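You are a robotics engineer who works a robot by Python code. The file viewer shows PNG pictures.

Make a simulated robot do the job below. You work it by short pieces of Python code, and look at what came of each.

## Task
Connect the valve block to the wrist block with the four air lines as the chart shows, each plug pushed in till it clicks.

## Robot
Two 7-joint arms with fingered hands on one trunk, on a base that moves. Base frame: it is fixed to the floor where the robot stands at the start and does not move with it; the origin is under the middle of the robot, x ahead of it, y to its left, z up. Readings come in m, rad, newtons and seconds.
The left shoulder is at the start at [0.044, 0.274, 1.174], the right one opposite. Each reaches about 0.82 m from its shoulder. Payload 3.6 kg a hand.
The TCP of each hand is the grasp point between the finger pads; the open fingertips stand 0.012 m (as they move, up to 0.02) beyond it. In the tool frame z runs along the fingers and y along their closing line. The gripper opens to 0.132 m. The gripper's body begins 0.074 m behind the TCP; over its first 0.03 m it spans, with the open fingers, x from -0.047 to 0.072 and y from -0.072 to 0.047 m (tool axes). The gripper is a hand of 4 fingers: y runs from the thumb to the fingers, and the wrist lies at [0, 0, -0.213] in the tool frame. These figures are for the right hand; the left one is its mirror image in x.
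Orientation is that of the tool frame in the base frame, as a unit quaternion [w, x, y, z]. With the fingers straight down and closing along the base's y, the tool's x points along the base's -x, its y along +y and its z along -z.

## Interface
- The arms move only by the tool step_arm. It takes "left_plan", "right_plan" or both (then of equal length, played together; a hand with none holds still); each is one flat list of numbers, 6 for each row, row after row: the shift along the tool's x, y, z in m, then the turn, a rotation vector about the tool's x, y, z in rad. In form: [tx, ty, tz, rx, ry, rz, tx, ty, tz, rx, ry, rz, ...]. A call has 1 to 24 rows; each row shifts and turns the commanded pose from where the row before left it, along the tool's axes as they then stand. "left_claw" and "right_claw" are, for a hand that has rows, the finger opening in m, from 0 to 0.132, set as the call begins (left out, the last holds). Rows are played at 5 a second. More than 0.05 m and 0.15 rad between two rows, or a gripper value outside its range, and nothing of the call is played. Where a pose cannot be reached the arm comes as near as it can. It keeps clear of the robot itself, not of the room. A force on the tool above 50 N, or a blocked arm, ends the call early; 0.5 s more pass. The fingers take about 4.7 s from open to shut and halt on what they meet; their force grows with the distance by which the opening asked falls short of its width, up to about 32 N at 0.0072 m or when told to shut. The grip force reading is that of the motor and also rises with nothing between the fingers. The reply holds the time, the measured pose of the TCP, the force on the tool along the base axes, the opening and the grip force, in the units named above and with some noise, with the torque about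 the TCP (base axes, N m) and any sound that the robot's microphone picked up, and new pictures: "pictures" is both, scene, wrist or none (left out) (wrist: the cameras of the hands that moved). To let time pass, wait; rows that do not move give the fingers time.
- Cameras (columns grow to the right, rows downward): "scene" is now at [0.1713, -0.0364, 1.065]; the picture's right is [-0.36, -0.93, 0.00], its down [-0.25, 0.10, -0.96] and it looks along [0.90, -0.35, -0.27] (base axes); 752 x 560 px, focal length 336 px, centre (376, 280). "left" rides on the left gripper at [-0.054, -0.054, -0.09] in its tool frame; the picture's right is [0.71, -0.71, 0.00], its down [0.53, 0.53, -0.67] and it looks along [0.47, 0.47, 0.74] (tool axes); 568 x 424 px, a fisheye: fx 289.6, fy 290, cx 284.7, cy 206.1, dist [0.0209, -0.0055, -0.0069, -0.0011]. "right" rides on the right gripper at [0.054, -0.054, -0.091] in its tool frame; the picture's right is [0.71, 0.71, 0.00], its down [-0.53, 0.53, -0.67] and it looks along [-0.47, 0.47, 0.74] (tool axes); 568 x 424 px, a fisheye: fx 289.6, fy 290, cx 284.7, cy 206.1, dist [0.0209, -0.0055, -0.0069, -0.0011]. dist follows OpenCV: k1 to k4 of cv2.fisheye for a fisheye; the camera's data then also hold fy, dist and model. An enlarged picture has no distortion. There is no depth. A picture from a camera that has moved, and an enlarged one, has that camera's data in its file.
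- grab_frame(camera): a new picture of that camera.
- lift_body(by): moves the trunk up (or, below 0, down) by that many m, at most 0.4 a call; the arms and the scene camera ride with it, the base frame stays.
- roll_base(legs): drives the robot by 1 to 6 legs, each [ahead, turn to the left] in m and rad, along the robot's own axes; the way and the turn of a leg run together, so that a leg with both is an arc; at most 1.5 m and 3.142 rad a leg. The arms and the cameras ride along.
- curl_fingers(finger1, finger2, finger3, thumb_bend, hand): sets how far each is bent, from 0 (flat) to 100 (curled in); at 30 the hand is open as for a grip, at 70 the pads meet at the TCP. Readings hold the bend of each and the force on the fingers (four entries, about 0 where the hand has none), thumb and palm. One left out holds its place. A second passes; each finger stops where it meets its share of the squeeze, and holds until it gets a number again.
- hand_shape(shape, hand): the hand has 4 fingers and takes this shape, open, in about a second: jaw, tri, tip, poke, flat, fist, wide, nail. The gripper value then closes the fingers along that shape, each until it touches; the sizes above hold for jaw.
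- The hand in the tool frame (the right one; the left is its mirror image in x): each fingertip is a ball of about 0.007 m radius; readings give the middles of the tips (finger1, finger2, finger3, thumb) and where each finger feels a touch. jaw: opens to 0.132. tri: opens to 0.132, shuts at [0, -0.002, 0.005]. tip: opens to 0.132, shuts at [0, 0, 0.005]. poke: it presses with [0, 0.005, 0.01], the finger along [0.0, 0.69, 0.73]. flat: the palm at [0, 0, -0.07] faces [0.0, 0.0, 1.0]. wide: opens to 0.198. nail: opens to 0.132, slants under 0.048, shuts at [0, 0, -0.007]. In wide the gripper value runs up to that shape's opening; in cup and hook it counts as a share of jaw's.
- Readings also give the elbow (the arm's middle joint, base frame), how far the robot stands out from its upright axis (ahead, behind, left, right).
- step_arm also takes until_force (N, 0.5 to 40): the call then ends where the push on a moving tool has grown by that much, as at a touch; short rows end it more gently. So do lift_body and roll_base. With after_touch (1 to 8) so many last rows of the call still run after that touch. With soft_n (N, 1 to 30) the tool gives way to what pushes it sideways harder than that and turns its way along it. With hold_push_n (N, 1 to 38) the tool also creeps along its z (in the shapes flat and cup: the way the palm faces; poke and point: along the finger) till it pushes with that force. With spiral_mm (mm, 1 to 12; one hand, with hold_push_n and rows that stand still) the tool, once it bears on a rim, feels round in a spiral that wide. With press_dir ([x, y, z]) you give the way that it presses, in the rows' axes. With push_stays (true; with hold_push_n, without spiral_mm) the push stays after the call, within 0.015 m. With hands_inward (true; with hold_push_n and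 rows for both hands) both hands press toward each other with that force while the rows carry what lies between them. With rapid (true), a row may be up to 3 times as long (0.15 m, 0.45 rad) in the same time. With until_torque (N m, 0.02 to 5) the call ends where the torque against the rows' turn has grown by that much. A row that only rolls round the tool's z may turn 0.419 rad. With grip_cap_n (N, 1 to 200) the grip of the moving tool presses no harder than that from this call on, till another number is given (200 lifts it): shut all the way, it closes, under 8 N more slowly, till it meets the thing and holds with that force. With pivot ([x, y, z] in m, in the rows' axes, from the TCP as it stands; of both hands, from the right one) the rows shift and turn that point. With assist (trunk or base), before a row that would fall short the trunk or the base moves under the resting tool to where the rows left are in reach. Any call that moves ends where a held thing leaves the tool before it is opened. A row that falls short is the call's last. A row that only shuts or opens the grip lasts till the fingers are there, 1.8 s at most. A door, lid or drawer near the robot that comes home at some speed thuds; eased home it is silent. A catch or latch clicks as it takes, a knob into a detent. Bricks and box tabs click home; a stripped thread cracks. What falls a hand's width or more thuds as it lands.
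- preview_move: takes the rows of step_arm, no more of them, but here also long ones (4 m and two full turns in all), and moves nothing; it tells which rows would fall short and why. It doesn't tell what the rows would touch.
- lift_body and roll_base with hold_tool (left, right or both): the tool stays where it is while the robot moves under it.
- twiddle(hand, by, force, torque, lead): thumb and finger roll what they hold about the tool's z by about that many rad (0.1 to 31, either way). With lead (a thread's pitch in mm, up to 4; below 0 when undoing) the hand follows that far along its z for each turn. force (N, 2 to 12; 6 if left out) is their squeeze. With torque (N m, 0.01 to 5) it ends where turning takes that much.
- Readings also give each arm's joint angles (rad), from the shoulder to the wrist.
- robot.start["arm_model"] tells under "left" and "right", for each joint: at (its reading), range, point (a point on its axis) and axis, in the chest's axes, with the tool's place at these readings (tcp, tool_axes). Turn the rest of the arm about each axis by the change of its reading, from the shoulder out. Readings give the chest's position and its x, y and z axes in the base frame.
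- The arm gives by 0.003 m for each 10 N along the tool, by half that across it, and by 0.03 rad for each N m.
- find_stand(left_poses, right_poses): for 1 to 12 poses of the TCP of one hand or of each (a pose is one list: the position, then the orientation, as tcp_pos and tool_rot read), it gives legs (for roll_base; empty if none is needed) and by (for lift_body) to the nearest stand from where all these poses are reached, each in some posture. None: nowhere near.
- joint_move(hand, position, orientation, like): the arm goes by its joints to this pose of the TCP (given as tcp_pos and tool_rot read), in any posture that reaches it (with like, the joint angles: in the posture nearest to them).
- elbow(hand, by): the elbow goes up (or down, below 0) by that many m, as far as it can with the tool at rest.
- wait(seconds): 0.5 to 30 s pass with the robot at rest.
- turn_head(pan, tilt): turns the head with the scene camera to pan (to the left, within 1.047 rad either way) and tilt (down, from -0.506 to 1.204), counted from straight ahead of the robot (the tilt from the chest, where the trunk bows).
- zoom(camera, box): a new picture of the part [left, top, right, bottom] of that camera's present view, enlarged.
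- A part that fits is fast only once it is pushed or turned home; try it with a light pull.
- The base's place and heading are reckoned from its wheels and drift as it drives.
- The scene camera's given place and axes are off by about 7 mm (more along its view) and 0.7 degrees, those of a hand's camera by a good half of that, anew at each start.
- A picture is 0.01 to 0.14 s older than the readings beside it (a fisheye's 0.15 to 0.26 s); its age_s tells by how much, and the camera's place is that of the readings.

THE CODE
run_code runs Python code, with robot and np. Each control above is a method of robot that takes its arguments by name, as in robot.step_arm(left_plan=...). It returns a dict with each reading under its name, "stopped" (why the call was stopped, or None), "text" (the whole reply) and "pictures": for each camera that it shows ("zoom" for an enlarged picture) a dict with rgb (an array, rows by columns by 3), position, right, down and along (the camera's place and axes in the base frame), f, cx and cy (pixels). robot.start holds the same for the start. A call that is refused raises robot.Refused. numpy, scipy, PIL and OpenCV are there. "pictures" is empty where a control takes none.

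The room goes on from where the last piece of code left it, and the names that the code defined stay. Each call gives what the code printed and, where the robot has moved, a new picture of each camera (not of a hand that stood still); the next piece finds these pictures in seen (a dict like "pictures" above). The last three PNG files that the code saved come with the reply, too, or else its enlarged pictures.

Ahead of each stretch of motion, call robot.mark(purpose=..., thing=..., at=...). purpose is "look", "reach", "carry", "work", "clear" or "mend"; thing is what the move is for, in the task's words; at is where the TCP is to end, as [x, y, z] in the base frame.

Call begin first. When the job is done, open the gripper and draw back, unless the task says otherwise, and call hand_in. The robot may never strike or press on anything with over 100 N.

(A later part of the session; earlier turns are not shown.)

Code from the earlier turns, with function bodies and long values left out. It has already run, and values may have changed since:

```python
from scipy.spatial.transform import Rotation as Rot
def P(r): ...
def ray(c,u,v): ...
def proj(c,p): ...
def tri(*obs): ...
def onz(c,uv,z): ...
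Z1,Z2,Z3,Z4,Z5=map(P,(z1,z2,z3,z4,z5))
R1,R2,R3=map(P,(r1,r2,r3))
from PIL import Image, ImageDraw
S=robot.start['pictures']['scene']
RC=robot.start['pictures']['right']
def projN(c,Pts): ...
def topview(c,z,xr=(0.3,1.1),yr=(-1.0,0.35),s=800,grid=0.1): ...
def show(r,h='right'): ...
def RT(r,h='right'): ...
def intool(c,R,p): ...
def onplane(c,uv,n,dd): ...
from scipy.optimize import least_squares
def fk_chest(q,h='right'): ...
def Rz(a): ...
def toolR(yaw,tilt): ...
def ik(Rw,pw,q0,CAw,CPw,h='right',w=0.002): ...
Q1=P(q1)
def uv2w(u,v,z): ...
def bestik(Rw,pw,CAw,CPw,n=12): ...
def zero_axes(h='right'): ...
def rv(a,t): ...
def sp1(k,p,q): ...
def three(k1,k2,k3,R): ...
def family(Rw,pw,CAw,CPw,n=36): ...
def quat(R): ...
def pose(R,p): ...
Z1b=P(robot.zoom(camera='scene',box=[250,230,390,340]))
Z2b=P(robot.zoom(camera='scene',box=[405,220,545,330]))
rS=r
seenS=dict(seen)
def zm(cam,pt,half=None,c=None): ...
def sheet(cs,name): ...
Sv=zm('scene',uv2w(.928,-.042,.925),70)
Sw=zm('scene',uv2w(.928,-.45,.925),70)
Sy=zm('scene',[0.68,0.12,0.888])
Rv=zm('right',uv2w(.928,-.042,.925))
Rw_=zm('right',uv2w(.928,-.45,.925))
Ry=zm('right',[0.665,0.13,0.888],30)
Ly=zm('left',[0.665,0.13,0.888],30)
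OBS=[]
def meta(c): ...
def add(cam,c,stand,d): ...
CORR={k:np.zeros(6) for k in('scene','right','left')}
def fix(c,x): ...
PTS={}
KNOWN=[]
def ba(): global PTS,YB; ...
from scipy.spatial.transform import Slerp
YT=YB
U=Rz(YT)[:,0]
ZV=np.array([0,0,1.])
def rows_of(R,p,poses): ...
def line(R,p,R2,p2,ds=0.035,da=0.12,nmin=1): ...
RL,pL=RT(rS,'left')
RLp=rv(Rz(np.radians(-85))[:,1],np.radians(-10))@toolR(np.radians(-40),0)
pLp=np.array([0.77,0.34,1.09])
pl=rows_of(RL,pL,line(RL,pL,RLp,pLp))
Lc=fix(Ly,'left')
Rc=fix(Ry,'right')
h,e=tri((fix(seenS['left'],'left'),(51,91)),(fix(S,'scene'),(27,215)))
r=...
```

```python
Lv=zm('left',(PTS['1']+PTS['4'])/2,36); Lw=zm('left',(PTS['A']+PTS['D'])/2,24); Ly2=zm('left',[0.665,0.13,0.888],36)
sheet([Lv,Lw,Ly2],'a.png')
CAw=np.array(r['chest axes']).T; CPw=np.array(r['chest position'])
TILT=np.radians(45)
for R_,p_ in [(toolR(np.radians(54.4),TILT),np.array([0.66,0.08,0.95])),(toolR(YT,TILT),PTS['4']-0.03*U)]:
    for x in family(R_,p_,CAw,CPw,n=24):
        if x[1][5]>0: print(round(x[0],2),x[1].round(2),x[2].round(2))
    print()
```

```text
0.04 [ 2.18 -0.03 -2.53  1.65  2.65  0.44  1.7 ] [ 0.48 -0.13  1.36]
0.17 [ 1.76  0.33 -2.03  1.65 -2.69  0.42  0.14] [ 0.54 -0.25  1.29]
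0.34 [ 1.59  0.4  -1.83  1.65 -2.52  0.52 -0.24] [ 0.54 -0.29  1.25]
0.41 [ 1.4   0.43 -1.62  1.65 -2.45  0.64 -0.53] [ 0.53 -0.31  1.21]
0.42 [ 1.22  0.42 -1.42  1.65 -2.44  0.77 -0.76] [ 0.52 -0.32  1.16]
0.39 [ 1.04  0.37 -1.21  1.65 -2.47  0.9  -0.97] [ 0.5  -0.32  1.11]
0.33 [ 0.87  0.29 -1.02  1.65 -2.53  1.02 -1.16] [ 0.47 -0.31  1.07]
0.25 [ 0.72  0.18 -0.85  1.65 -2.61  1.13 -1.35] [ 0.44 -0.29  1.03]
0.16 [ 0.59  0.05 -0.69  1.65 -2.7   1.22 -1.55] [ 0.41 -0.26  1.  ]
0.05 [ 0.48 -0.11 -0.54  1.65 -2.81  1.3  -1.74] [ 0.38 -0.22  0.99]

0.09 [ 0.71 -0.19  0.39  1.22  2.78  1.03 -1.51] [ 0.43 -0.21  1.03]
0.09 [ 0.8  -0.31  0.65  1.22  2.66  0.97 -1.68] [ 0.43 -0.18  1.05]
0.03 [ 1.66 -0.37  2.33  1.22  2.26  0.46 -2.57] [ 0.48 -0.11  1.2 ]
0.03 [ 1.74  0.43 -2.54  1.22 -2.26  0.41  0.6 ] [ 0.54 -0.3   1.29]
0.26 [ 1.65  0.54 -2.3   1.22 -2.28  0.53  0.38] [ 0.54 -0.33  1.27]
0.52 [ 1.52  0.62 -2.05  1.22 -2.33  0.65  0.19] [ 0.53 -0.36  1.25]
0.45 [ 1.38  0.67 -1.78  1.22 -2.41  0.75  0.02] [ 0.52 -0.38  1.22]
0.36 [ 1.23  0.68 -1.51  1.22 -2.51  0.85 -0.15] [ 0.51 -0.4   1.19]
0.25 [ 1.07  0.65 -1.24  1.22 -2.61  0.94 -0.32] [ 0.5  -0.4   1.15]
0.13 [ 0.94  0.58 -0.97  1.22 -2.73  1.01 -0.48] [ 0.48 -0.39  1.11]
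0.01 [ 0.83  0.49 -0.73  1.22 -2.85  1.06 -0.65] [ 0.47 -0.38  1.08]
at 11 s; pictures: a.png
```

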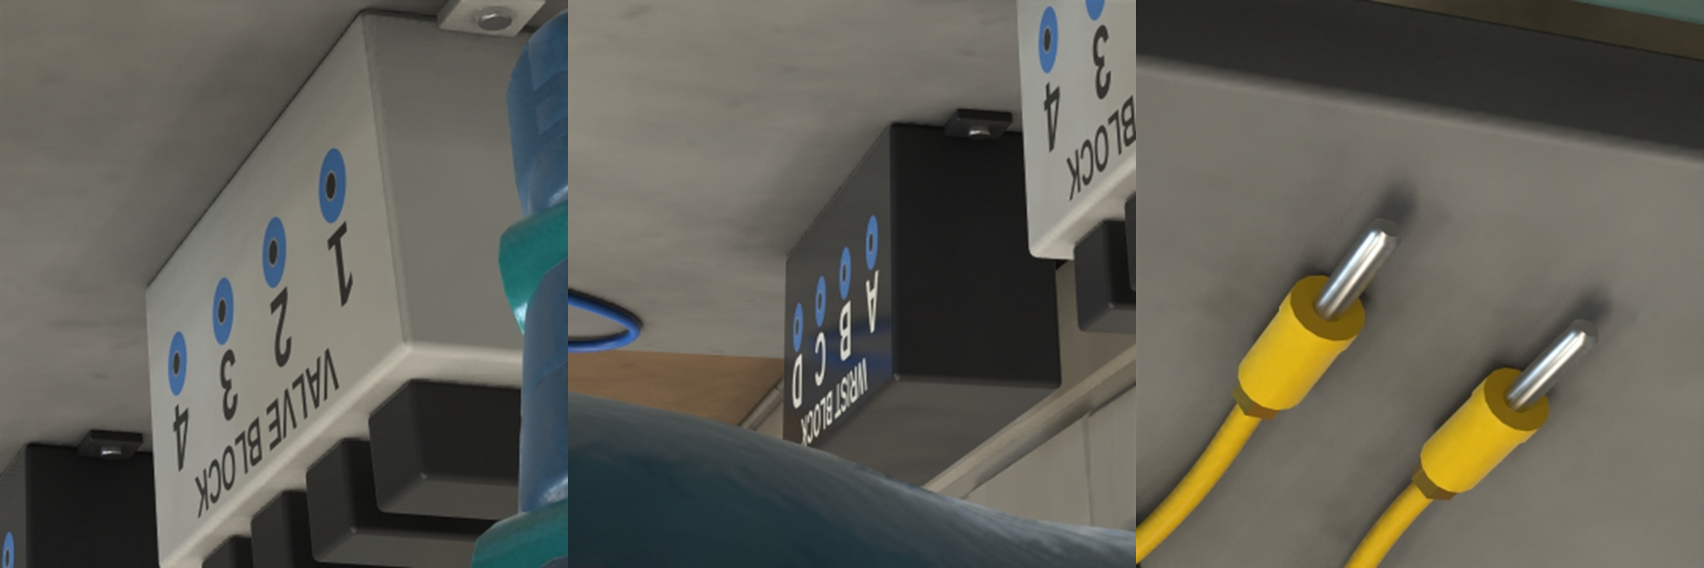

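```python
add('left',Lv,1,dict(zip('1234',[(330.5,186),(273,253),(222,311.5),(176.5,364)])))
add('left',Lw,1,dict(zip('ABCD',[(871-568,242),(845-568,273),(820.5-568,301.5),(797.5-568,327)])))
add('left',Ly2,1,{'yn':(1387-1136,226),'yf':(1587-1136,327)})
ba(); YT=YB; U=Rz(YT)[:,0]; V=Rz(YT)[:,1]
PIN=np.array([0,0,0.005])   # pinch point in the tool frame
GB=0.054                    # pinch point behind the pin's tip
def grasp_pose(tip,yaw,up=0,back=0):
    R=toolR(yaw,TILT); d=Rz(yaw)[:,0]
    return R,np.array(tip)-d*(GB+back)+ZV*up-R@PIN
Rg,pg=grasp_pose(PTS['yf'],np.radians(54.4),up=0.05,back=0.01)
robot.mark(purpose='reach',thing='yellow air line, first plug',at=pg.tolist())
r=robot.curl_fingers(hand='right',finger1=60,finger2=61.5,thumb_bend=61.5)
try:
    r=robot.joint_move(hand='right',position=pg.tolist(),orientation=[float(a) for a in quat(Rg)],like=[1.45,0.42,-1.68,1.6,-2.42,0.62,-0.45])
except robot.Refused as e: print('refused',e)
show(r); print(pg,r['chest position'])
```

```text
rms 0.28036406594716773 odo [-0.0014 -0.002   0.0015] yaw -8.020417403510415 pitch 0.0500278220029701
{'scene': array([0.0025, 0.0005, 0.0099, 0.003 , 0.0078, 0.0004]), 'right': array([ 0.0011, -0.    , -0.0004, -0.0034, -0.0019, -0.0039]), 'left': array([ 0.0028, -0.0026, -0.0034, -0.0006,  0.0048,  0.0019])}
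{'bL': array([ 0.4444, -0.559 ,  0.8916]), 'bR': array([ 0.4212, -0.5908,  0.8916]), 'gf': array([ 0.4694, -0.4928,  0.8913]), 'gn': array([ 0.4291, -0.4874,  0.8911]), 'rf': array([ 0.631 , -0.5269,  0.8907]), 'rn': array([ 0.5912, -0.5311,  0.8907]), 'yf': array([0.6989, 0.1331, 0.8919]), 'yn': array([0.6643, 0.1584, 0.8925]), '1': array([ 0.9129, -0.1076,  0.9222]), 'A': array([ 0.8576, -0.5044,  0.9222]), '2': array([ 0.9059, -0.1572,  0.9222]), 'B': array([ 0.8506, -0.5539,  0.9222]), '3': array([ 0.8989, -0.2067,  0.9222]), 'C': array([ 0.8436, -0.6035,  0.9222]), '4': array([ 0.8919, -0.2562,  0.9222]), 'D': array([ 0.8367, -0.653 ,  0.9222])}
refused it found no way there; nothing moved
t 12.6 stopped None
  tcp_pos [0.5042, -0.3318, 1.3542]
  tool_rot [-0.001, 0.0, 1.0, 0.001]
  force [-0.6, -0.5, -0.4]
  ft_torque [0.02, 0.05, 0.0]
  width 0.0181
  grasp_force 0.1
  shape fingers
  bend [58.0, 61.0, 100.0, 61.0]
  finger forces [0.1, 0.0, 0.0, 0.1, 0.1, 0.1]
  fingertips [[0.0252, 0.0007, 0.0064], [0.0001, 0.0208, 0.0059], [0.0166, 0.0011, -0.0379], [0.0004, -0.0212, 0.0053]]
  joint angles [0.075, 2.56, 0.374, 1.794, -0.506, 1.641, 2.026]
  elbow [0.242, -0.4425, 1.5243]
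[0.6596 0.0782 0.9454] [0.2075, -0.001, 1.255]
at 13 s; pictures: scene, right
```

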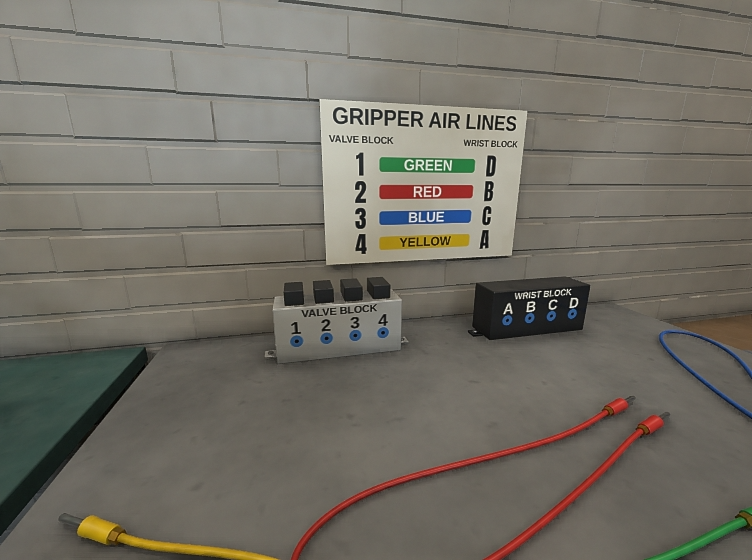

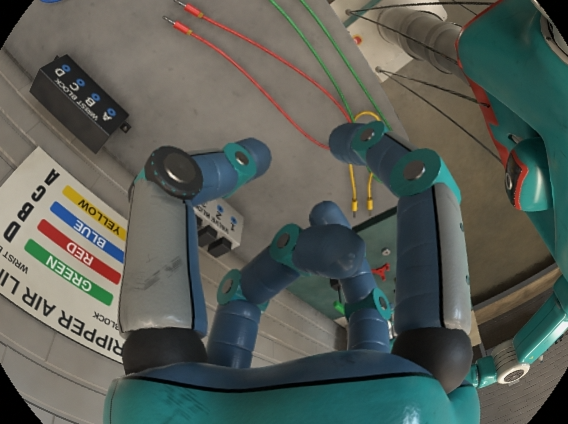

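```python
from scipy.interpolate import PchipInterpolator
def path(keys,n=None,ds=0.035,da=0.13,ease=True):
    # keys: rows of [x,y,z (pinch point), yaw, tilt]
    K=np.array(keys,float); seg=np.maximum(np.linalg.norm(np.diff(K[:,:3],axis=0),axis=1)/ds,np.linalg.norm(np.diff(K[:,3:],axis=0),axis=1)/da)
    s=np.r_[0,np.cumsum(seg)]; f=PchipInterpolator(s,K); ss=np.linspace(0,s[-1],600); D=f(ss)
    c=np.r_[0,np.cumsum(np.maximum(np.linalg.norm(np.diff(D[:,:3],axis=0),axis=1)/ds,np.linalg.norm(np.diff(D[:,3:],axis=0),axis=1)/da))]
    n=n or int(np.ceil(c[-1]+(2 if ease else 0))); w=np.ones(n)
    if ease and n>4: w[[0,-1]]=0.33; w[[1,-2]]=0.67
    out=[]
    for t in np.cumsum(w)/w.sum()*c[-1]:
        k=f(np.interp(t,c,ss)); R=toolR(k[3],k[4]); out.append((R,k[:3]-R@PIN))
    return out
R_,p_=RT(r)
pk=pg+Rg@PIN
ps=path([[*(p_+R_@PIN),-np.pi,0],[0.62,-0.27,1.08,np.radians(-45),np.radians(20)],[*pk,np.radians(54.4),TILT]],n=24)
pl=rows_of(R_,p_,ps); a=np.array(pl).reshape(-1,6); print(np.linalg.norm(a[:,:3],axis=1).max(),np.linalg.norm(a[:,3:],axis=1).max())
print(robot.preview_move(right_plan=pl)['text'])
q=np.array(r['right_joint angles'])
for R2_,p2_ in ps:
    q,e,el=ik(R2_,p2_,q,CAw,CPw); print(q.round(2),round(e,4),el.round(2))
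```

```text
0.05064052552035407 0.1899613786031009
right hand would fall short: row 11, 12, 13, 14, 15, 16, 17, 18, 19, 20, 21, 22, 23, 24 (row 11: joint 1, 2 at its end (1 is at the shoulder); short by 0.008 m and 0.052 rad; another posture of the arm reaches the last pose; with assist the robot looks for a place from which the rows are in reach)
right fingertips at the last pose, as now bent (base frame): [[0.673, 0.096, 0.959], [0.68, 0.07, 0.942], [0.652, 0.066, 0.985], [0.645, 0.093, 0.942]]
[ 0.02  2.52  0.44  1.81 -0.55  1.64  2.01] 0.0 [ 0.25 -0.46  1.52]
[-0.05  2.5   0.47  1.83 -0.58  1.6   1.9 ] 0.0 [ 0.26 -0.46  1.51]
[-0.14  2.5   0.52  1.85 -0.61  1.55  1.73] 0.0 [ 0.28 -0.46  1.51]
[-0.24  2.52  0.56  1.86 -0.65  1.5   1.56] 0.0 [ 0.29 -0.46  1.51]
[-0.36  2.52  0.65  1.87 -0.71  1.47  1.41] 0.0 [ 0.31 -0.46  1.5 ]
[-0.5   2.52  0.76  1.87 -0.79  1.46  1.29] 0.0 [ 0.33 -0.46  1.49]
[-0.65  2.52  0.89  1.88 -0.9   1.45  1.18] 0.0 [ 0.36 -0.46  1.47]
[-0.83  2.52  1.06  1.89 -1.02  1.47  1.08] 0.0 [ 0.38 -0.47  1.45]
[-1.06  2.52  1.3   1.9  -1.18  1.53  1.  ] 0.0001 [ 0.4  -0.47  1.42]
[-1.1   2.52  1.3   1.95 -1.26  1.47  0.87] 0.008 [ 0.4  -0.48  1.42]
[-1.1   2.52  1.26  2.01 -1.34  1.38  0.74] 0.0162 [ 0.4  -0.48  1.42]
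[-1.1   2.52  1.22  2.07 -1.43  1.28  0.62] 0.0234 [ 0.4  -0.48  1.42]
[-1.1   2.52  1.17  2.12 -1.54  1.18  0.51] 0.0297 [ 0.4  -0.48  1.42]
[-1.1   2.52  1.12  2.17 -1.65  1.08  0.41] 0.0356 [ 0.4  -0.48  1.41]
[-1.1   2.52  1.07  2.21 -1.77  0.97  0.32] 0.045 [ 0.4  -0.48  1.41]
[-1.1   2.52  1.02  2.25 -1.9   0.85  0.25] 0.0586 [ 0.4  -0.48  1.41]
[-1.1   2.52  0.98  2.28 -2.03  0.72  0.18] 0.0765 [ 0.4  -0.48  1.41]
[-1.1   2.52  0.95  2.3  -2.16  0.6   0.11] 0.0989 [ 0.4  -0.48  1.41]
[-1.1   2.52  0.93  2.32 -2.28  0.49  0.05] 0.1259 [ 0.4  -0.48  1.41]
[-1.1   2.52  0.92  2.33 -2.39  0.39 -0.01] 0.1573 [ 0.4  -0.48  1.41]
[-1.1   2.52  0.93  2.33 -2.48  0.3  -0.07] 0.1927 [ 0.4  -0.48  1.41]
[-1.1   2.52  0.94  2.34 -2.57  0.23 -0.12] 0.2311 [ 0.4  -0.48  1.41]
[-1.1   2.52  0.95  2.34 -2.62  0.19 -0.14] 0.2581 [ 0.4  -0.48  1.41]
[-1.1   2.52  0.96  2.34 -2.64  0.17 -0.16] 0.2717 [ 0.4  -0.48  1.41]
at 13 s; pictures: scene
```

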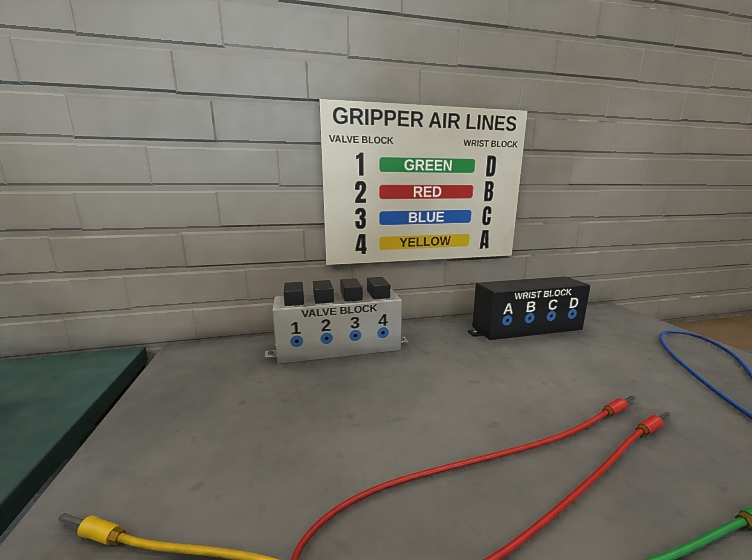

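```python
def fkw(q):
    R,p,pts=fk_chest(q); return Rot.from_matrix(CAw@R).as_matrix(),CAw@p+CPw,pts@CAw.T+CPw
def dev(qa,qb):
    Ps=np.array([fkw(qa+(qb-qa)*t)[1] for t in np.linspace(0,1,13)]); a,b=Ps[0],Ps[-1]; d=b-a
    t=np.clip((Ps-a)@d/(d@d),0,1); return np.linalg.norm(Ps-a-np.outer(t,d),axis=1).max(), min(a[2],b[2])-Ps[:,2].min(), np.linalg.norm(np.diff(Ps,axis=0),axis=1).sum()
qa=np.array(r['right_joint angles']); qb,e,_=ik(Rg,pg,np.array([1.45,0.42,-1.68,1.6,-2.42,0.62,-0.45]),CAw,CPw)
print(qb,dev(qa,qb))
for t in np.linspace(0.1,0.9,9):
    q=qa+(qb-qa)*t; R_,p_,pts=fkw(q); print(round(t,1),q.round(2),p_.round(2),R_[:,2].round(2),pts[3].round(2),np.round(dev(qa,q),2),np.round(dev(q,qb),2))
```

```text
[ 1.3748  0.4295 -1.6691  1.7099 -2.5738  0.6619 -0.4136] (np.float64(0.3165616581252683), np.float64(0.0), np.float64(1.0193246141596224))
0.1 [ 0.2   2.35  0.17  1.79 -0.71  1.54  1.78] [ 0.54 -0.41  1.34] [ 0.16  0.07 -0.98] [ 0.23 -0.5   1.48] [0.   0.   0.09] [0.26 0.   0.93]
0.2 [ 0.33  2.13 -0.03  1.78 -0.92  1.45  1.54] [ 0.57 -0.47  1.29] [ 0.27  0.11 -0.96] [ 0.24 -0.55  1.43] [0.02 0.   0.17] [0.21 0.   0.85]
0.3 [ 0.46  1.92 -0.24  1.77 -1.13  1.35  1.29] [ 0.61 -0.5   1.22] [ 0.33  0.14 -0.93] [ 0.26 -0.57  1.37] [0.04 0.   0.26] [0.16 0.   0.76]
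0.4 [ 0.59  1.71 -0.44  1.76 -1.33  1.25  1.05] [ 0.66 -0.49  1.15] [ 0.37  0.17 -0.92] [ 0.3  -0.59  1.31] [0.07 0.   0.34] [0.12 0.   0.68]
0.5 [ 0.72  1.49 -0.65  1.75 -1.54  1.15  0.81] [ 0.7  -0.44  1.08] [ 0.39  0.19 -0.9 ] [ 0.34 -0.58  1.27] [0.11 0.   0.44] [0.09 0.   0.58]
0.6 [ 0.85  1.28 -0.85  1.74 -1.75  1.05  0.56] [ 0.74 -0.36  1.03] [ 0.42  0.22 -0.88] [ 0.4  -0.55  1.23] [0.16 0.   0.55] [0.06 0.   0.48]
0.7 [ 0.98  1.07 -1.06  1.74 -1.95  0.96  0.32] [ 0.76 -0.25  0.99] [ 0.45  0.27 -0.85] [ 0.45 -0.51  1.21] [0.2  0.   0.66] [0.04 0.   0.36]
0.8 [ 1.11  0.86 -1.26  1.73 -2.16  0.86  0.07] [ 0.76 -0.14  0.97] [ 0.48  0.35 -0.8 ] [ 0.5  -0.45  1.2 ] [0.25 0.   0.78] [0.02 0.   0.24]
0.9 [ 1.24  0.64 -1.46  1.72 -2.37  0.76 -0.17] [ 0.72 -0.02  0.96] [ 0.47  0.46 -0.75] [ 0.53 -0.38  1.2 ] [0.29 0.   0.9 ] [0.   0.   0.12]
at 13 s; pictures: none, as the robot has not moved
```

```python
qm=qa+(qb-qa)*0.5; Rm,pm,_=fkw(qm)
robot.mark(purpose='reach',thing='yellow air line, first plug',at=pg.tolist())
r=robot.joint_move(hand='right',position=pm.tolist(),orientation=[float(a) for a in quat(Rm)],like=qm.tolist()); show(r); print(r['chest position'])
```

```text
t 15.3 stopped None
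  tcp_pos [0.7011, -0.4442, 1.0834]
  tool_rot [0.219, -0.546, 0.808, -0.031]
  force [0.5, 0.0, 0.6]
  ft_torque [0.01, -0.02, 0.02]
  width 0.0167
  grasp_force 0.0
  shape fingers
  bend [60.0, 61.0, 100.0, 61.0]
  finger forces [0.0, 0.0, 0.0, 0.0, 0.0, 0.1]
  fingertips [[0.0234, -0.0006, 0.0044], [0.0001, 0.0208, 0.0059], [0.0166, 0.0011, -0.0379], [0.0004, -0.0212, 0.0053]]
  joint angles [0.716, 1.489, -0.628, 1.751, -1.546, 1.168, 0.806]
  elbow [0.3434, -0.5789, 1.2641]
[0.2076, -0.001, 1.2555]
at 15 s; pictures: scene, right
```

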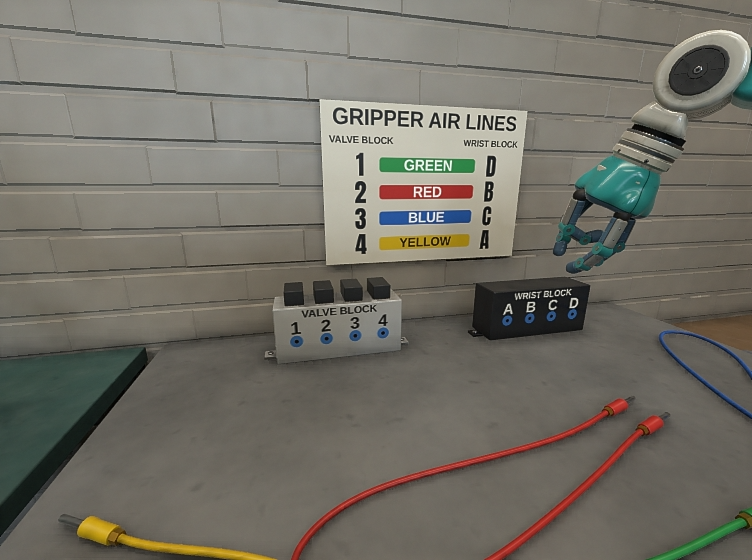

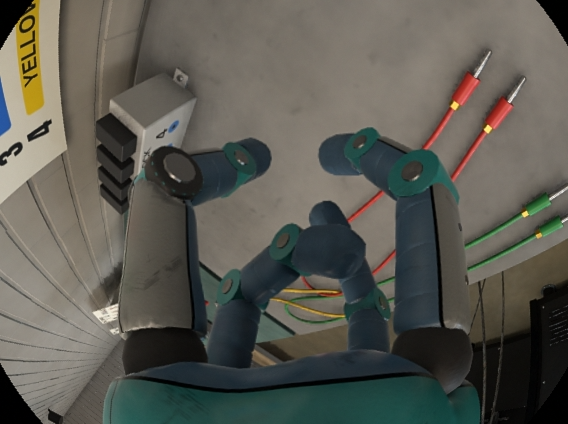

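```python
rM=r
M1=zm('right',PTS['4'],30); M2=zm('right',[0.61,-0.50,0.891],55); M3=zm('scene',np.array(r['right_tcp_pos'])+[0,0,0.03],63); M4=zm('scene',[0.61,-0.50,0.891],63)
sheet([M1,M2],'a.png'); sheet([M3,M4],'b.png')
r=robot.joint_move(hand='right',position=pg.tolist(),orientation=[float(a) for a in quat(Rg)],like=qb.tolist()); show(r); print(r['chest position'])
```

```text
t 18.0 stopped None
  tcp_pos [0.6591, 0.0786, 0.9452]
  tool_rot [-0.177, 0.82, 0.424, 0.34]
  force [-0.2, 0.2, -0.8]
  ft_torque [0.0, 0.02, 0.04]
  width 0.0167
  grasp_force 0.1
  shape fingers
  bend [60.0, 61.0, 100.0, 61.0]
  finger forces [0.0, 0.1, 0.0, 0.0, 0.0, 0.0]
  fingertips [[0.0234, -0.0006, 0.0044], [0.0001, 0.0208, 0.0059], [0.0166, 0.0011, -0.0379], [0.0004, -0.0212, 0.0053]]
  joint angles [1.342, 0.438, -1.628, 1.721, -2.562, 0.682, -0.468]
  elbow [0.5494, -0.3126, 1.2025]
[0.2079, -0.0007, 1.2546]
at 18 s; pictures: scene, right, a.png, b.png
```

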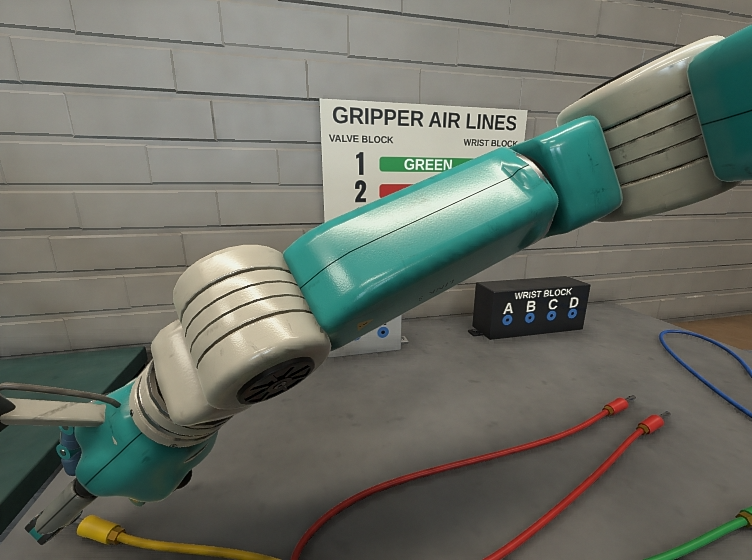

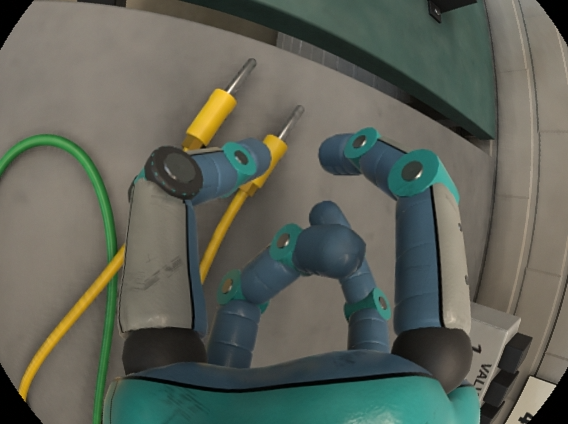

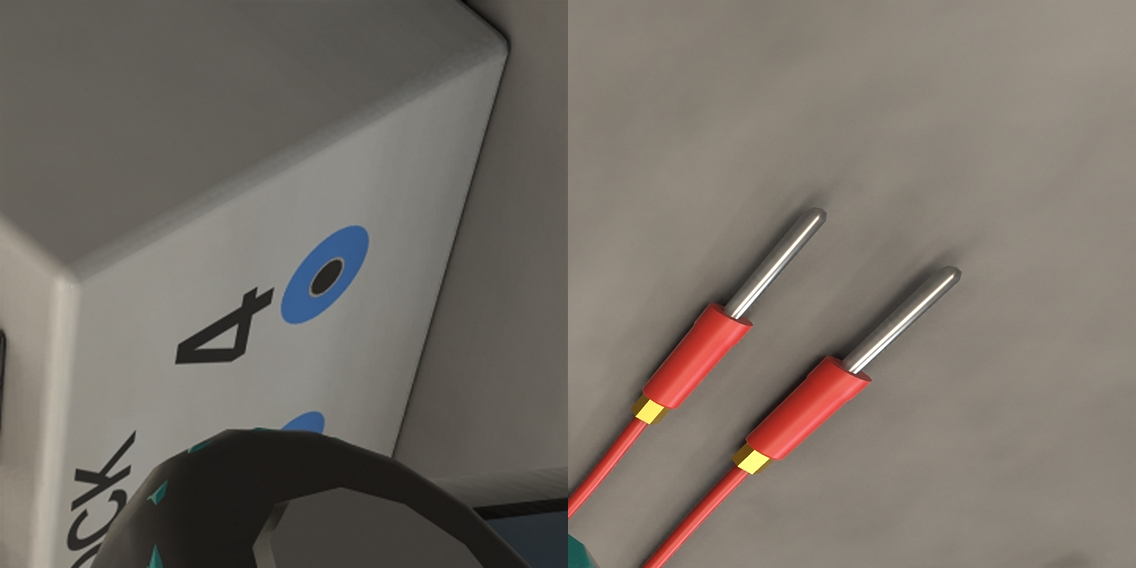

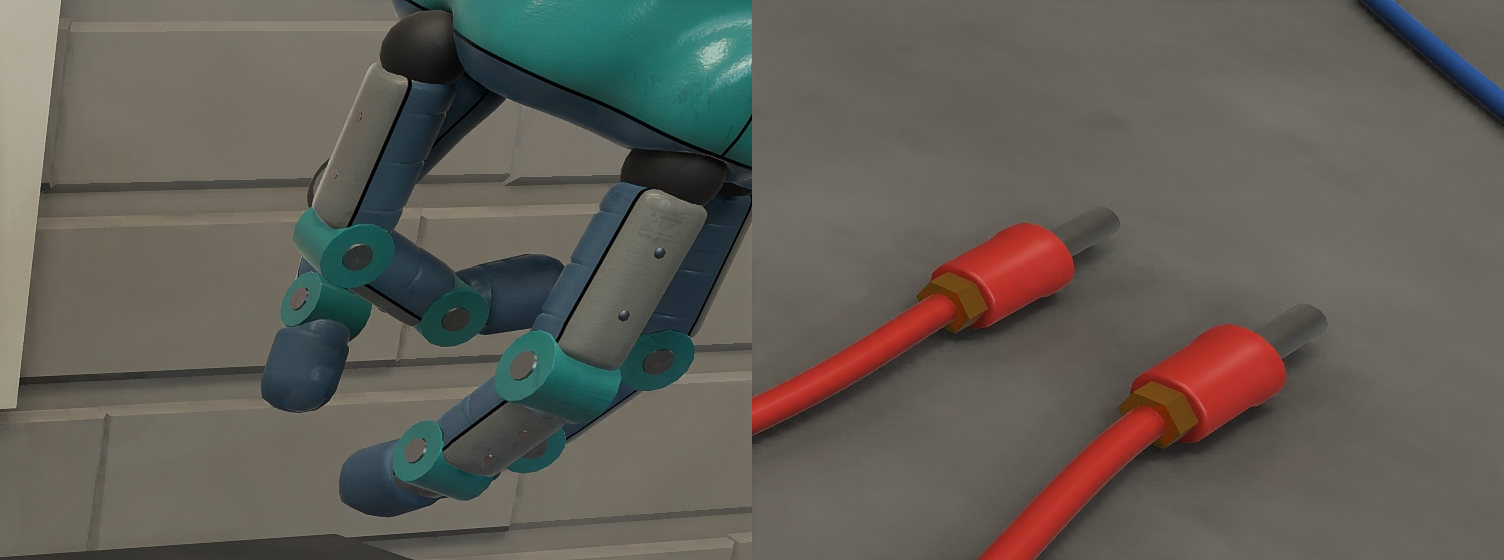

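```python
add('right',M1,1,{'4':(326.5,277)}); add('right',M2,1,{'rf':(824-568,208),'rn':(959-568,267)}); add('scene',M4,1,{'rf':(1116-752,214),'rn':(1322-752,311)})
def overlay(c,cam,pts,rad=0.007,col=(255,0,255)):
    im=Image.fromarray(c['rgb']) if isinstance(c,dict) else c; d=ImageDraw.Draw(im); cc=fix(c,cam)
    for p in pts:
        v=p-cc['position']; v/=np.linalg.norm(v); a=np.cross(v,[0.1,0.2,1]); a/=np.linalg.norm(a); b=np.cross(v,a)
        d.line([tuple(proj(cc,p+rad*(a*np.cos(t)+b*np.sin(t)))) for t in np.linspace(0,2*np.pi,40)],fill=col)
        u=proj(cc,p); d.ellipse([u[0]-1.5,u[1]-1.5,u[0]+1.5,u[1]+1.5],fill=col)
    return im
def tipsw(r):
    R,p=RT(r); return [p+R@np.array(t) for t in r['right_fingertips']]
rH=r
H1=P(robot.zoom(camera='right',box=[170,45,370,245])); H2=zm('left',np.array(r['right_tcp_pos']),60)
sheet([overlay(H1,'right',tipsw(r)),overlay(H2,'left',tipsw(r)),overlay(M3,'scene',tipsw(rM))],'a.png')
for c,cam,rr in [(H1,'right',r),(H2,'left',r),(M3,'scene',rM)]: print([proj(fix(c,cam),t) for t in tipsw(rr)])
```

```text
[array([421.6731, 335.4557]), array([398.718 , 476.8549]), array([420.0581, 573.2829]), array([225.4849, 341.0924])]
[array([321.025 , 292.3121]), array([367.0901, 289.0227]), array([263.7312, 400.1767]), array([253.3144, 247.3953])]
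[array([429.8152, 462.2566]), array([377.4923, 484.0898]), array([531.2651, 297.017 ]), array([302.4923, 392.1239])]
at 18 s; pictures: a.png
```

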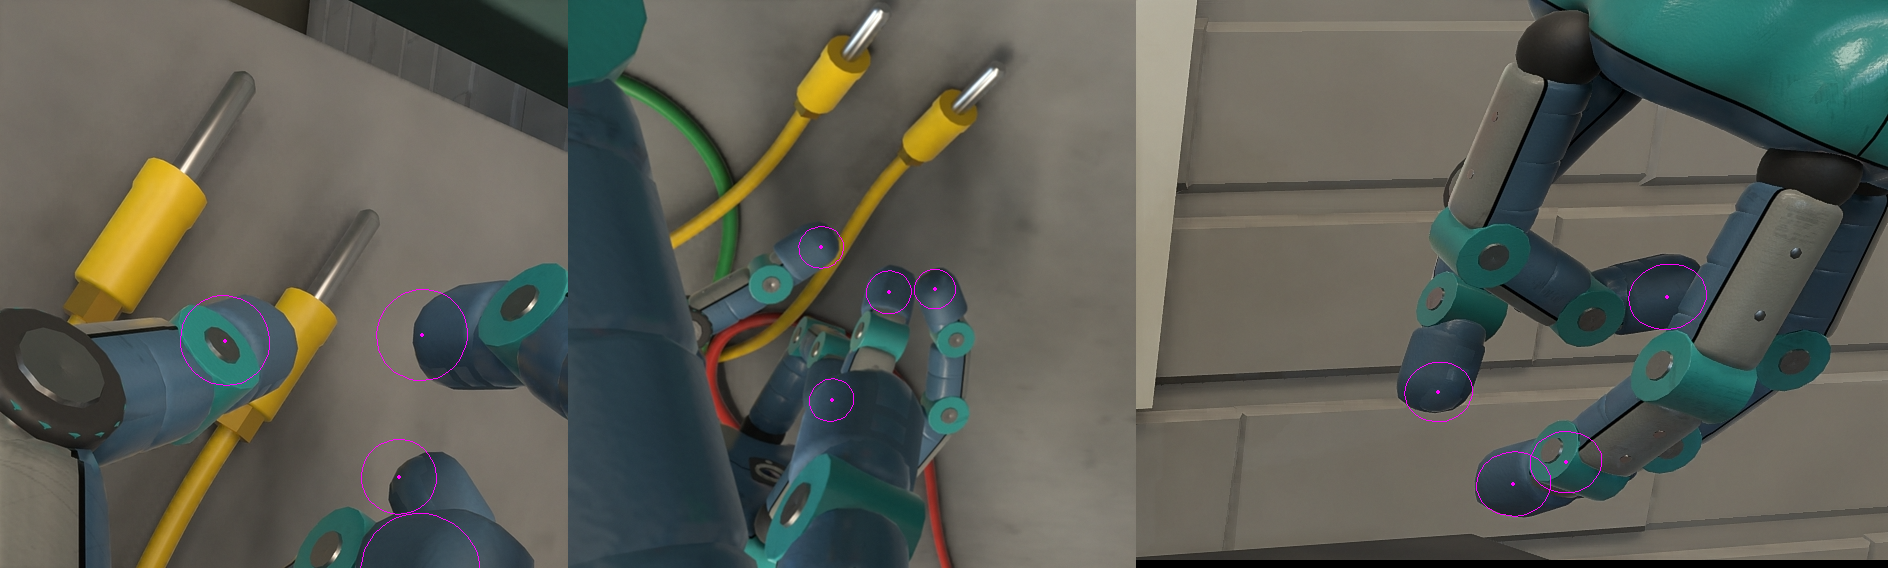

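```python
for i in range(3):
    c=robot.grab_frame(camera='right')['pictures']['right']; print(c['position'],c['along'])
for rr,c in [(robot.start,RC),(rS,Rv),(rM,M1),(rH,H1)]:
    t=intool(c,*RT(rr)); print(t['position'],t['right'],t['down'],t['along'])
T=tipsw(rH)
KNOWN+=[('right',meta(H1),T[0],(458,335),0.0007),('right',meta(H1),T[3],(253,340),0.0007),('right',meta(H1),T[1],(427,488),0.0007)]
KNOWN+=[('left',meta(H2),T[0],(891-568,286),0.001),('left',meta(H2),T[1],(938-568,288),0.001),('left',meta(H2),T[3],(819-568,246),0.001)]
T=tipsw(rM)
KNOWN+=[('scene',meta(M3),T[3],(299,380),0.0012),('scene',meta(M3),T[1],(378,483),0.0012)]
add('right',H1,1,{'yn':(247,72),'yf':(372,210)}); add('left',H2,1,{'yf':(999-568,64)})
ba()
```

```text
[0.6012 0.0879 1.0475] [ 0.4961 -0.1151 -0.8606]
[0.6012 0.0879 1.0475] [ 0.4961 -0.1151 -0.8606]
[0.6012 0.0879 1.0475] [ 0.4961 -0.1151 -0.8606]
[ 0.0528 -0.0562 -0.0918] [0.7082 0.706  0.0017] [-0.5251  0.5283 -0.6673] [-0.472   0.4717  0.7449]
[ 0.0539 -0.0549 -0.09  ] [0.7082 0.706  0.0032] [-0.5236  0.5283 -0.6685] [-0.4737  0.4718  0.7437]
[ 0.054  -0.0556 -0.0899] [ 0.7074  0.7067 -0.0036] [-0.527   0.5241 -0.669 ] [-0.4709  0.4753  0.7433]
[ 0.0541 -0.0528 -0.0904] [ 0.7068  0.7075 -0.0005] [-0.5259  0.525  -0.6691] [-0.4731  0.4732  0.7432]
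rms 0.4400188677216984 odo [ 0.      0.0003 -0.0006] yaw -7.880734784495689 pitch 0.05008484438582542
{'scene': array([0.005 , 0.0016, 0.0119, 0.0038, 0.0052, 0.0009]), 'right': array([-0.0043, -0.0007,  0.    , -0.0029,  0.0017, -0.0041]), 'left': array([ 0.0034, -0.0008, -0.0057,  0.003 ,  0.0062,  0.0013])}
{'bL': array([ 0.4472, -0.5635,  0.8896]), 'bR': array([ 0.4242, -0.5955,  0.8896]), 'gf': array([ 0.4719, -0.4972,  0.8893]), 'gn': array([ 0.4317, -0.4918,  0.8891]), 'rf': array([ 0.6332, -0.5305,  0.8893]), 'rn': array([ 0.5934, -0.5349,  0.8895]), 'yf': array([0.6999, 0.1318, 0.8899]), 'yn': array([0.6649, 0.157 , 0.8912]), '1': array([ 0.915 , -0.1094,  0.9207]), 'A': array([ 0.8599, -0.5063,  0.9207]), '2': array([ 0.9082, -0.159 ,  0.9207]), 'B': array([ 0.853 , -0.5559,  0.9207]), '3': array([ 0.9013, -0.2086,  0.9207]), 'C': array([ 0.8461, -0.6055,  0.9207]), '4': array([ 0.8944, -0.2583,  0.9207]), 'D': array([ 0.8393, -0.6551,  0.9207])}
at 18 s; pictures: none, as the robot has not moved
```

```python
YT=YB; U=Rz(YT)[:,0]; V=Rz(YT)[:,1]
c=fix(H1,'right'); a=[onz(c,uv,0.890) for uv in [(372,210),(311,307),(245,408)]]; d=a[0]-a[2]; print(a,np.degrees(np.arctan2(d[1],d[0])),np.linalg.norm(d))
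CMD=(Rg,pg)
def go(poses,**kw):
    global CMD,r
    r=robot.step_arm(right_plan=rows_of(*CMD,poses),**kw)
    CMD=poses[-1] if not r['stopped'] else RT(r)
    extra=[l for l in r['text'].split('\n') if not l.startswith(('left_','right_','trunk','robot x','stands','chest','head','time_s'))]
    if extra: print(extra)
    return r
def st(r):
    R,p=RT(r); x=R[:,0]; z=R[:,2]; y=R[:,1]
    print('t',r['time_s'],'pinch',p+R@PIN,'yaw %.1f tilt %.1f'%(np.degrees(np.arctan2(y[0],-y[1])),np.degrees(np.arccos(-z[2]))),'F',r['right_force'],r.get('right_mean force',''),'ff',r['right_finger forces'],'w',r['right_width'],'q',r['right_joint angles'],r['stopped'])
yaw=np.radians(54.4); tip=a[0]
G1=grasp_pose(tip,yaw,up=0.025,back=0.002); G2=grasp_pose(tip,yaw,up=0.006); G3=grasp_pose(tip,yaw,up=-0.003)
robot.mark(purpose='reach',thing='yellow air line, first plug',at=grasp_pose(tip,yaw)[1].tolist())
go(line(*CMD,*G1,ds=0.013)+line(*G1,*G2,ds=0.01)+line(*G2,*G3,ds=0.001),until_force=2.5); st(r)
H1=P(robot.zoom(camera='right',box=[200,45,400,245])); H2=zm('left',np.array(r['right_tcp_pos']),48)
sheet([H1,H2],'a.png')
```

```text
[array([0.6998, 0.1316, 0.89  ]), array([0.6821, 0.1066, 0.89  ]), array([0.6643, 0.0822, 0.89  ])] 54.376243985603566 0.06089534027047222
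["right joints allow a turn about the tool's z of: [3.142, -3.142]", "stopped in row 15 (right hand): the force on the tool changed by as much as was asked; the commanded pose now lies on the row's line, as far along as the tool got"]
t 22.6 pinch [0.6662 0.0889 0.8882] yaw 54.5 tilt 45.2 F [1.2, -0.1, 2.2]  ff [0.0, 0.0, 0.0, 0.1, 0.8, 0.0] w 0.0167 q [1.236, 0.356, -1.648, 1.56, -2.641, 0.611, -0.492] stopped in row 15 (right hand): the force on the tool changed by as much as was asked; the commanded pose now lies on the row's line, as far along as the tool got
at 23 s; pictures: scene, right, a.png
```

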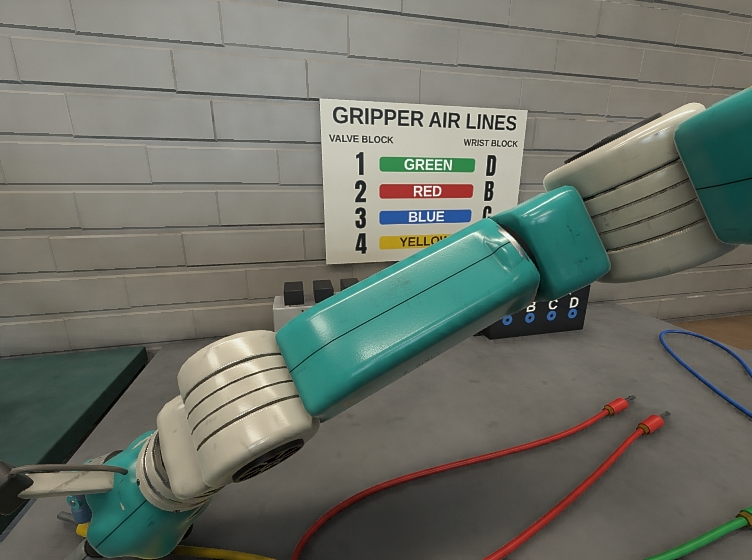

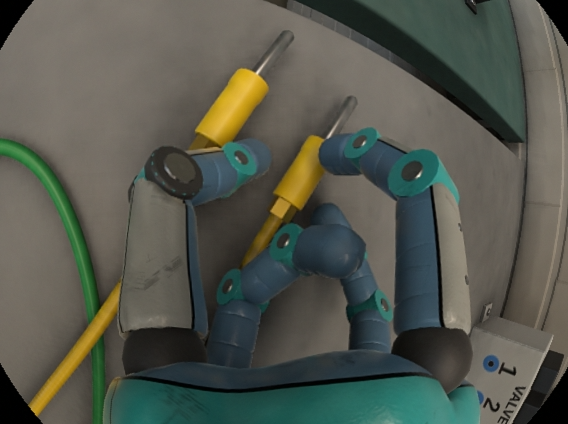

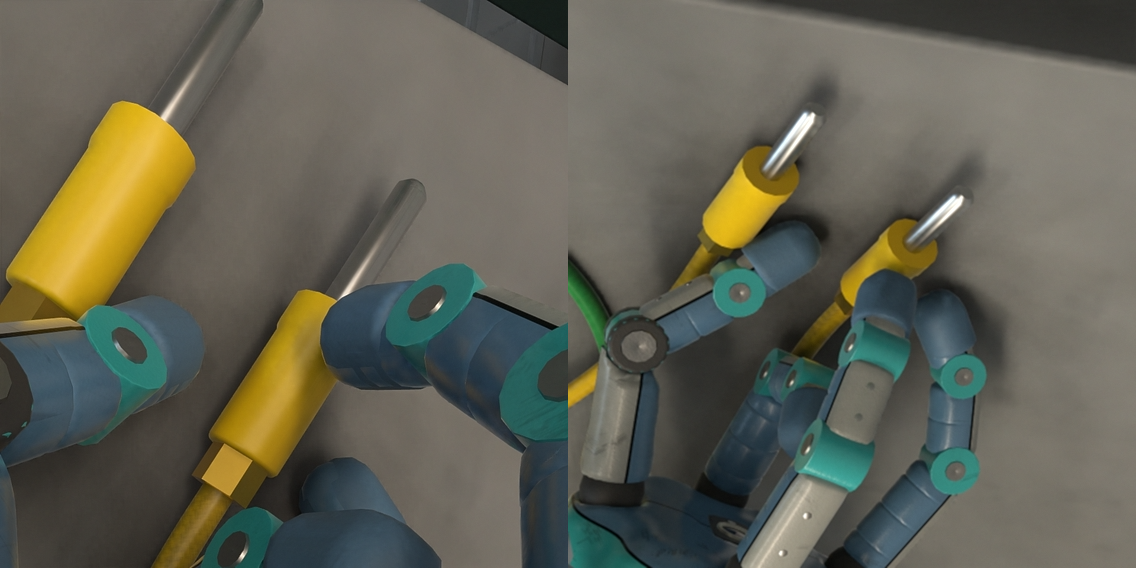

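```python
V1=zm('right',PTS['1'],30)
print('cam',H1['position'])
r=robot.curl_fingers(hand='right',finger2=70,thumb_bend=70); print(r['text'][r['text'].find('right_tcp'):])
H1=P(robot.zoom(camera='right',box=[220,65,400,245])); H2=zm('left',np.array(r['right_tcp_pos']),48)
sheet([H1,H2,V1],'a.png')
```

```text
cam [0.6084 0.095  0.9949]
right_tcp_pos: [0.6664, 0.0842, 0.8946]
right_tool_rot: [-0.176, 0.82, 0.423, 0.343]
right_force: [0.6, -1.6, 6.0]
right_mean force: [-0.76, -0.62, 4.6]
right_ft_torque: [-0.05, -0.12, -0.01]
right_width: 0.0101
right_grasp_force: 6.7
right_shape: fingers
right_bend: [60.0, 63.0, 100.0, 67.0]
right_finger forces: [0.0, 9.9, 0.1, 0.0, 3.4, 0.0]
right_fingertips: [[0.0234, -0.0006, 0.0044], [-0.0006, 0.0149, 0.011], [0.0166, 0.0011, -0.0379], [0.0, -0.0075, 0.0023]]
right_touch: [-, [-0.003, 0.0137, 0.0153], -, [0.0001, -0.0032, 0.0043]]
right_joint angles: [1.239, 0.363, -1.644, 1.569, -2.644, 0.618, -0.49]
right_elbow: [0.5389, -0.3017, 1.1606]
trunk travel left (down, up): [-0.531, 0.144]
robot x, y, heading: [0.2083, 0.0016, 0.0]
stands out: [0.632, 0.251, 0.534, 0.366]
chest position: [0.2075, -0.001, 1.2546]
chest axes: [[1.0, 0.0002, -0.0066], [-0.0002, 1.0, 0.0002], [0.0066, -0.0002, 1.0]]
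head pan, tilt: [-0.368, 0.274]
at 24 s; pictures: scene, right, a.png
```

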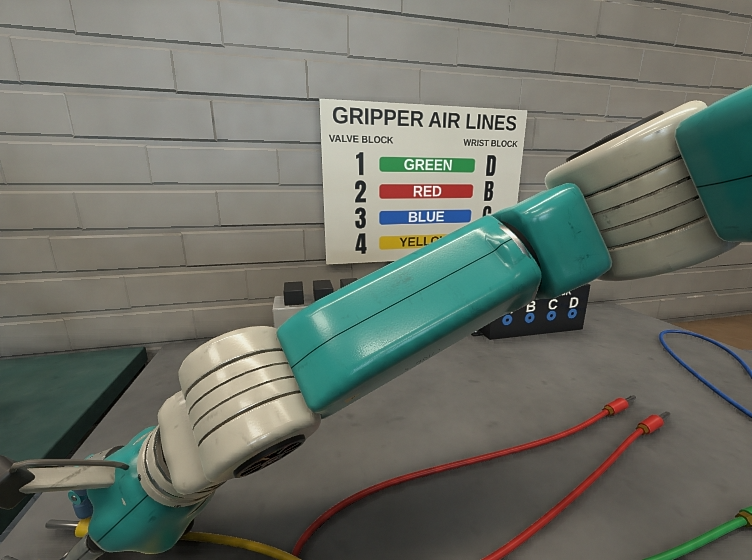

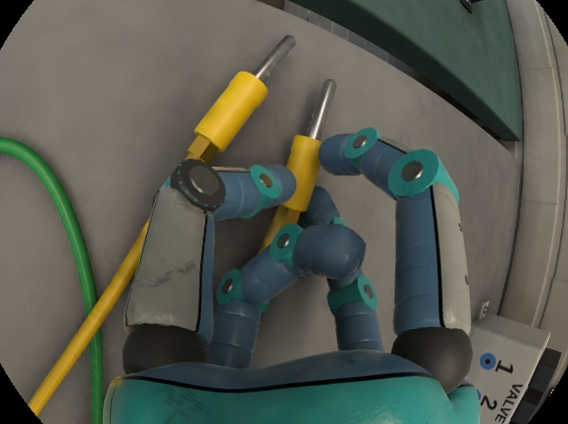

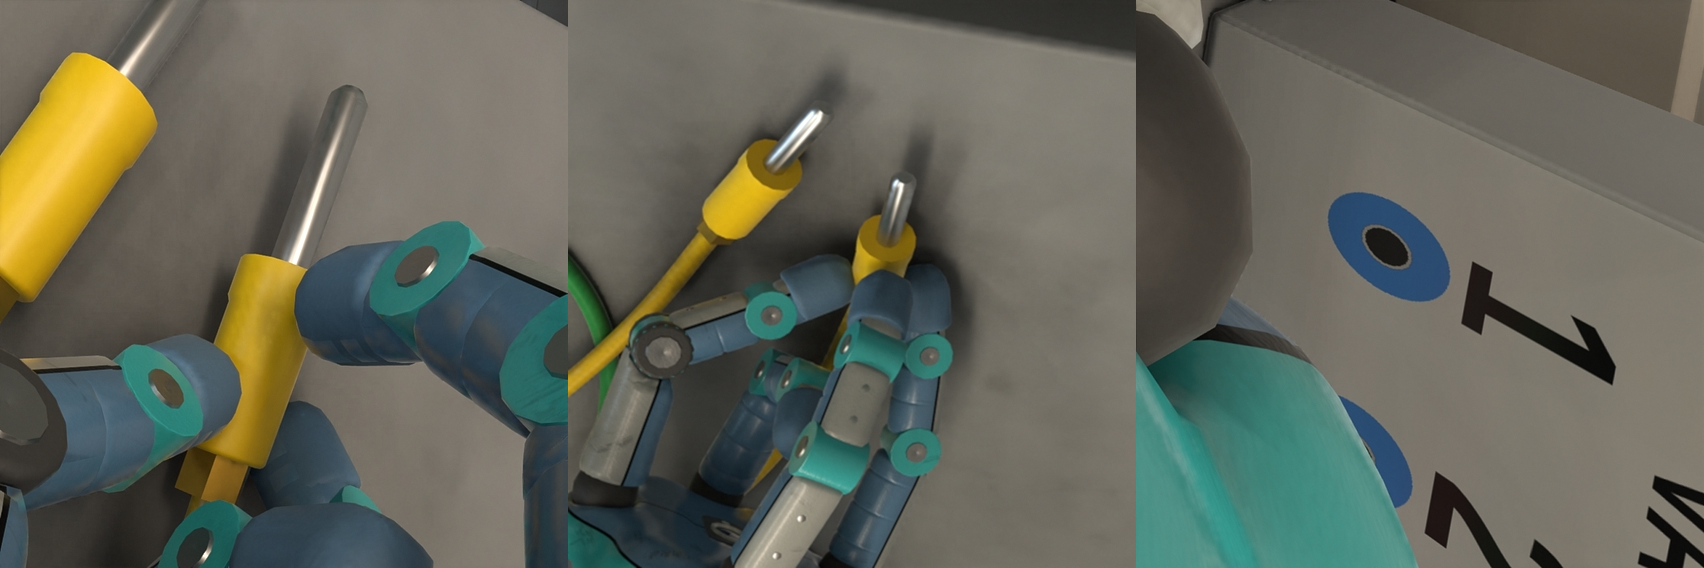

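```python
add('right',V1,1,{'1':(1387-1136,247)})
def fing(r): print('bend',r['right_bend'],'ff',r['right_finger forces'],'tips',r['right_fingertips'],'touch',r.get('right_touch'))
def look(name='a.png',pt=None,half=48):
    global H1,H2
    H1=P(robot.zoom(camera='right',box=[220,55,400,235])); H2=zm('left',np.array(r['right_tcp_pos']) if pt is None else pt,half)
    sheet([H1,H2],name)
G=grasp_pose(tip,yaw,up=0.008)
robot.mark(purpose='carry',thing='yellow air line, first plug',at=G[1].tolist())
go(line(*CMD,*G,ds=0.004)); st(r); fing(r); look()
```

```text
["right joints allow a turn about the tool's z of: [3.142, -3.142]"]
t 25.4 pinch [0.6701 0.0867 0.8988] yaw 54.3 tilt 44.6 F [-0.8, 0.1, 0.4]  ff [0.1, 0.1, 0.1, 0.0, 0.3, 0.1] w 0.011 q [1.265, 0.368, -1.648, 1.578, -2.602, 0.621, -0.503] None
bend [60.0, 69.0, 100.0, 65.0] ff [0.1, 0.1, 0.1, 0.0, 0.3, 0.1] tips [[0.0234, -0.0006, 0.0044], [0.0002, 0.0044, 0.0083], [0.0166, 0.0011, -0.0379], [0.0001, -0.0098, 0.0012]] touch None
at 26 s; pictures: scene, right, a.png
```

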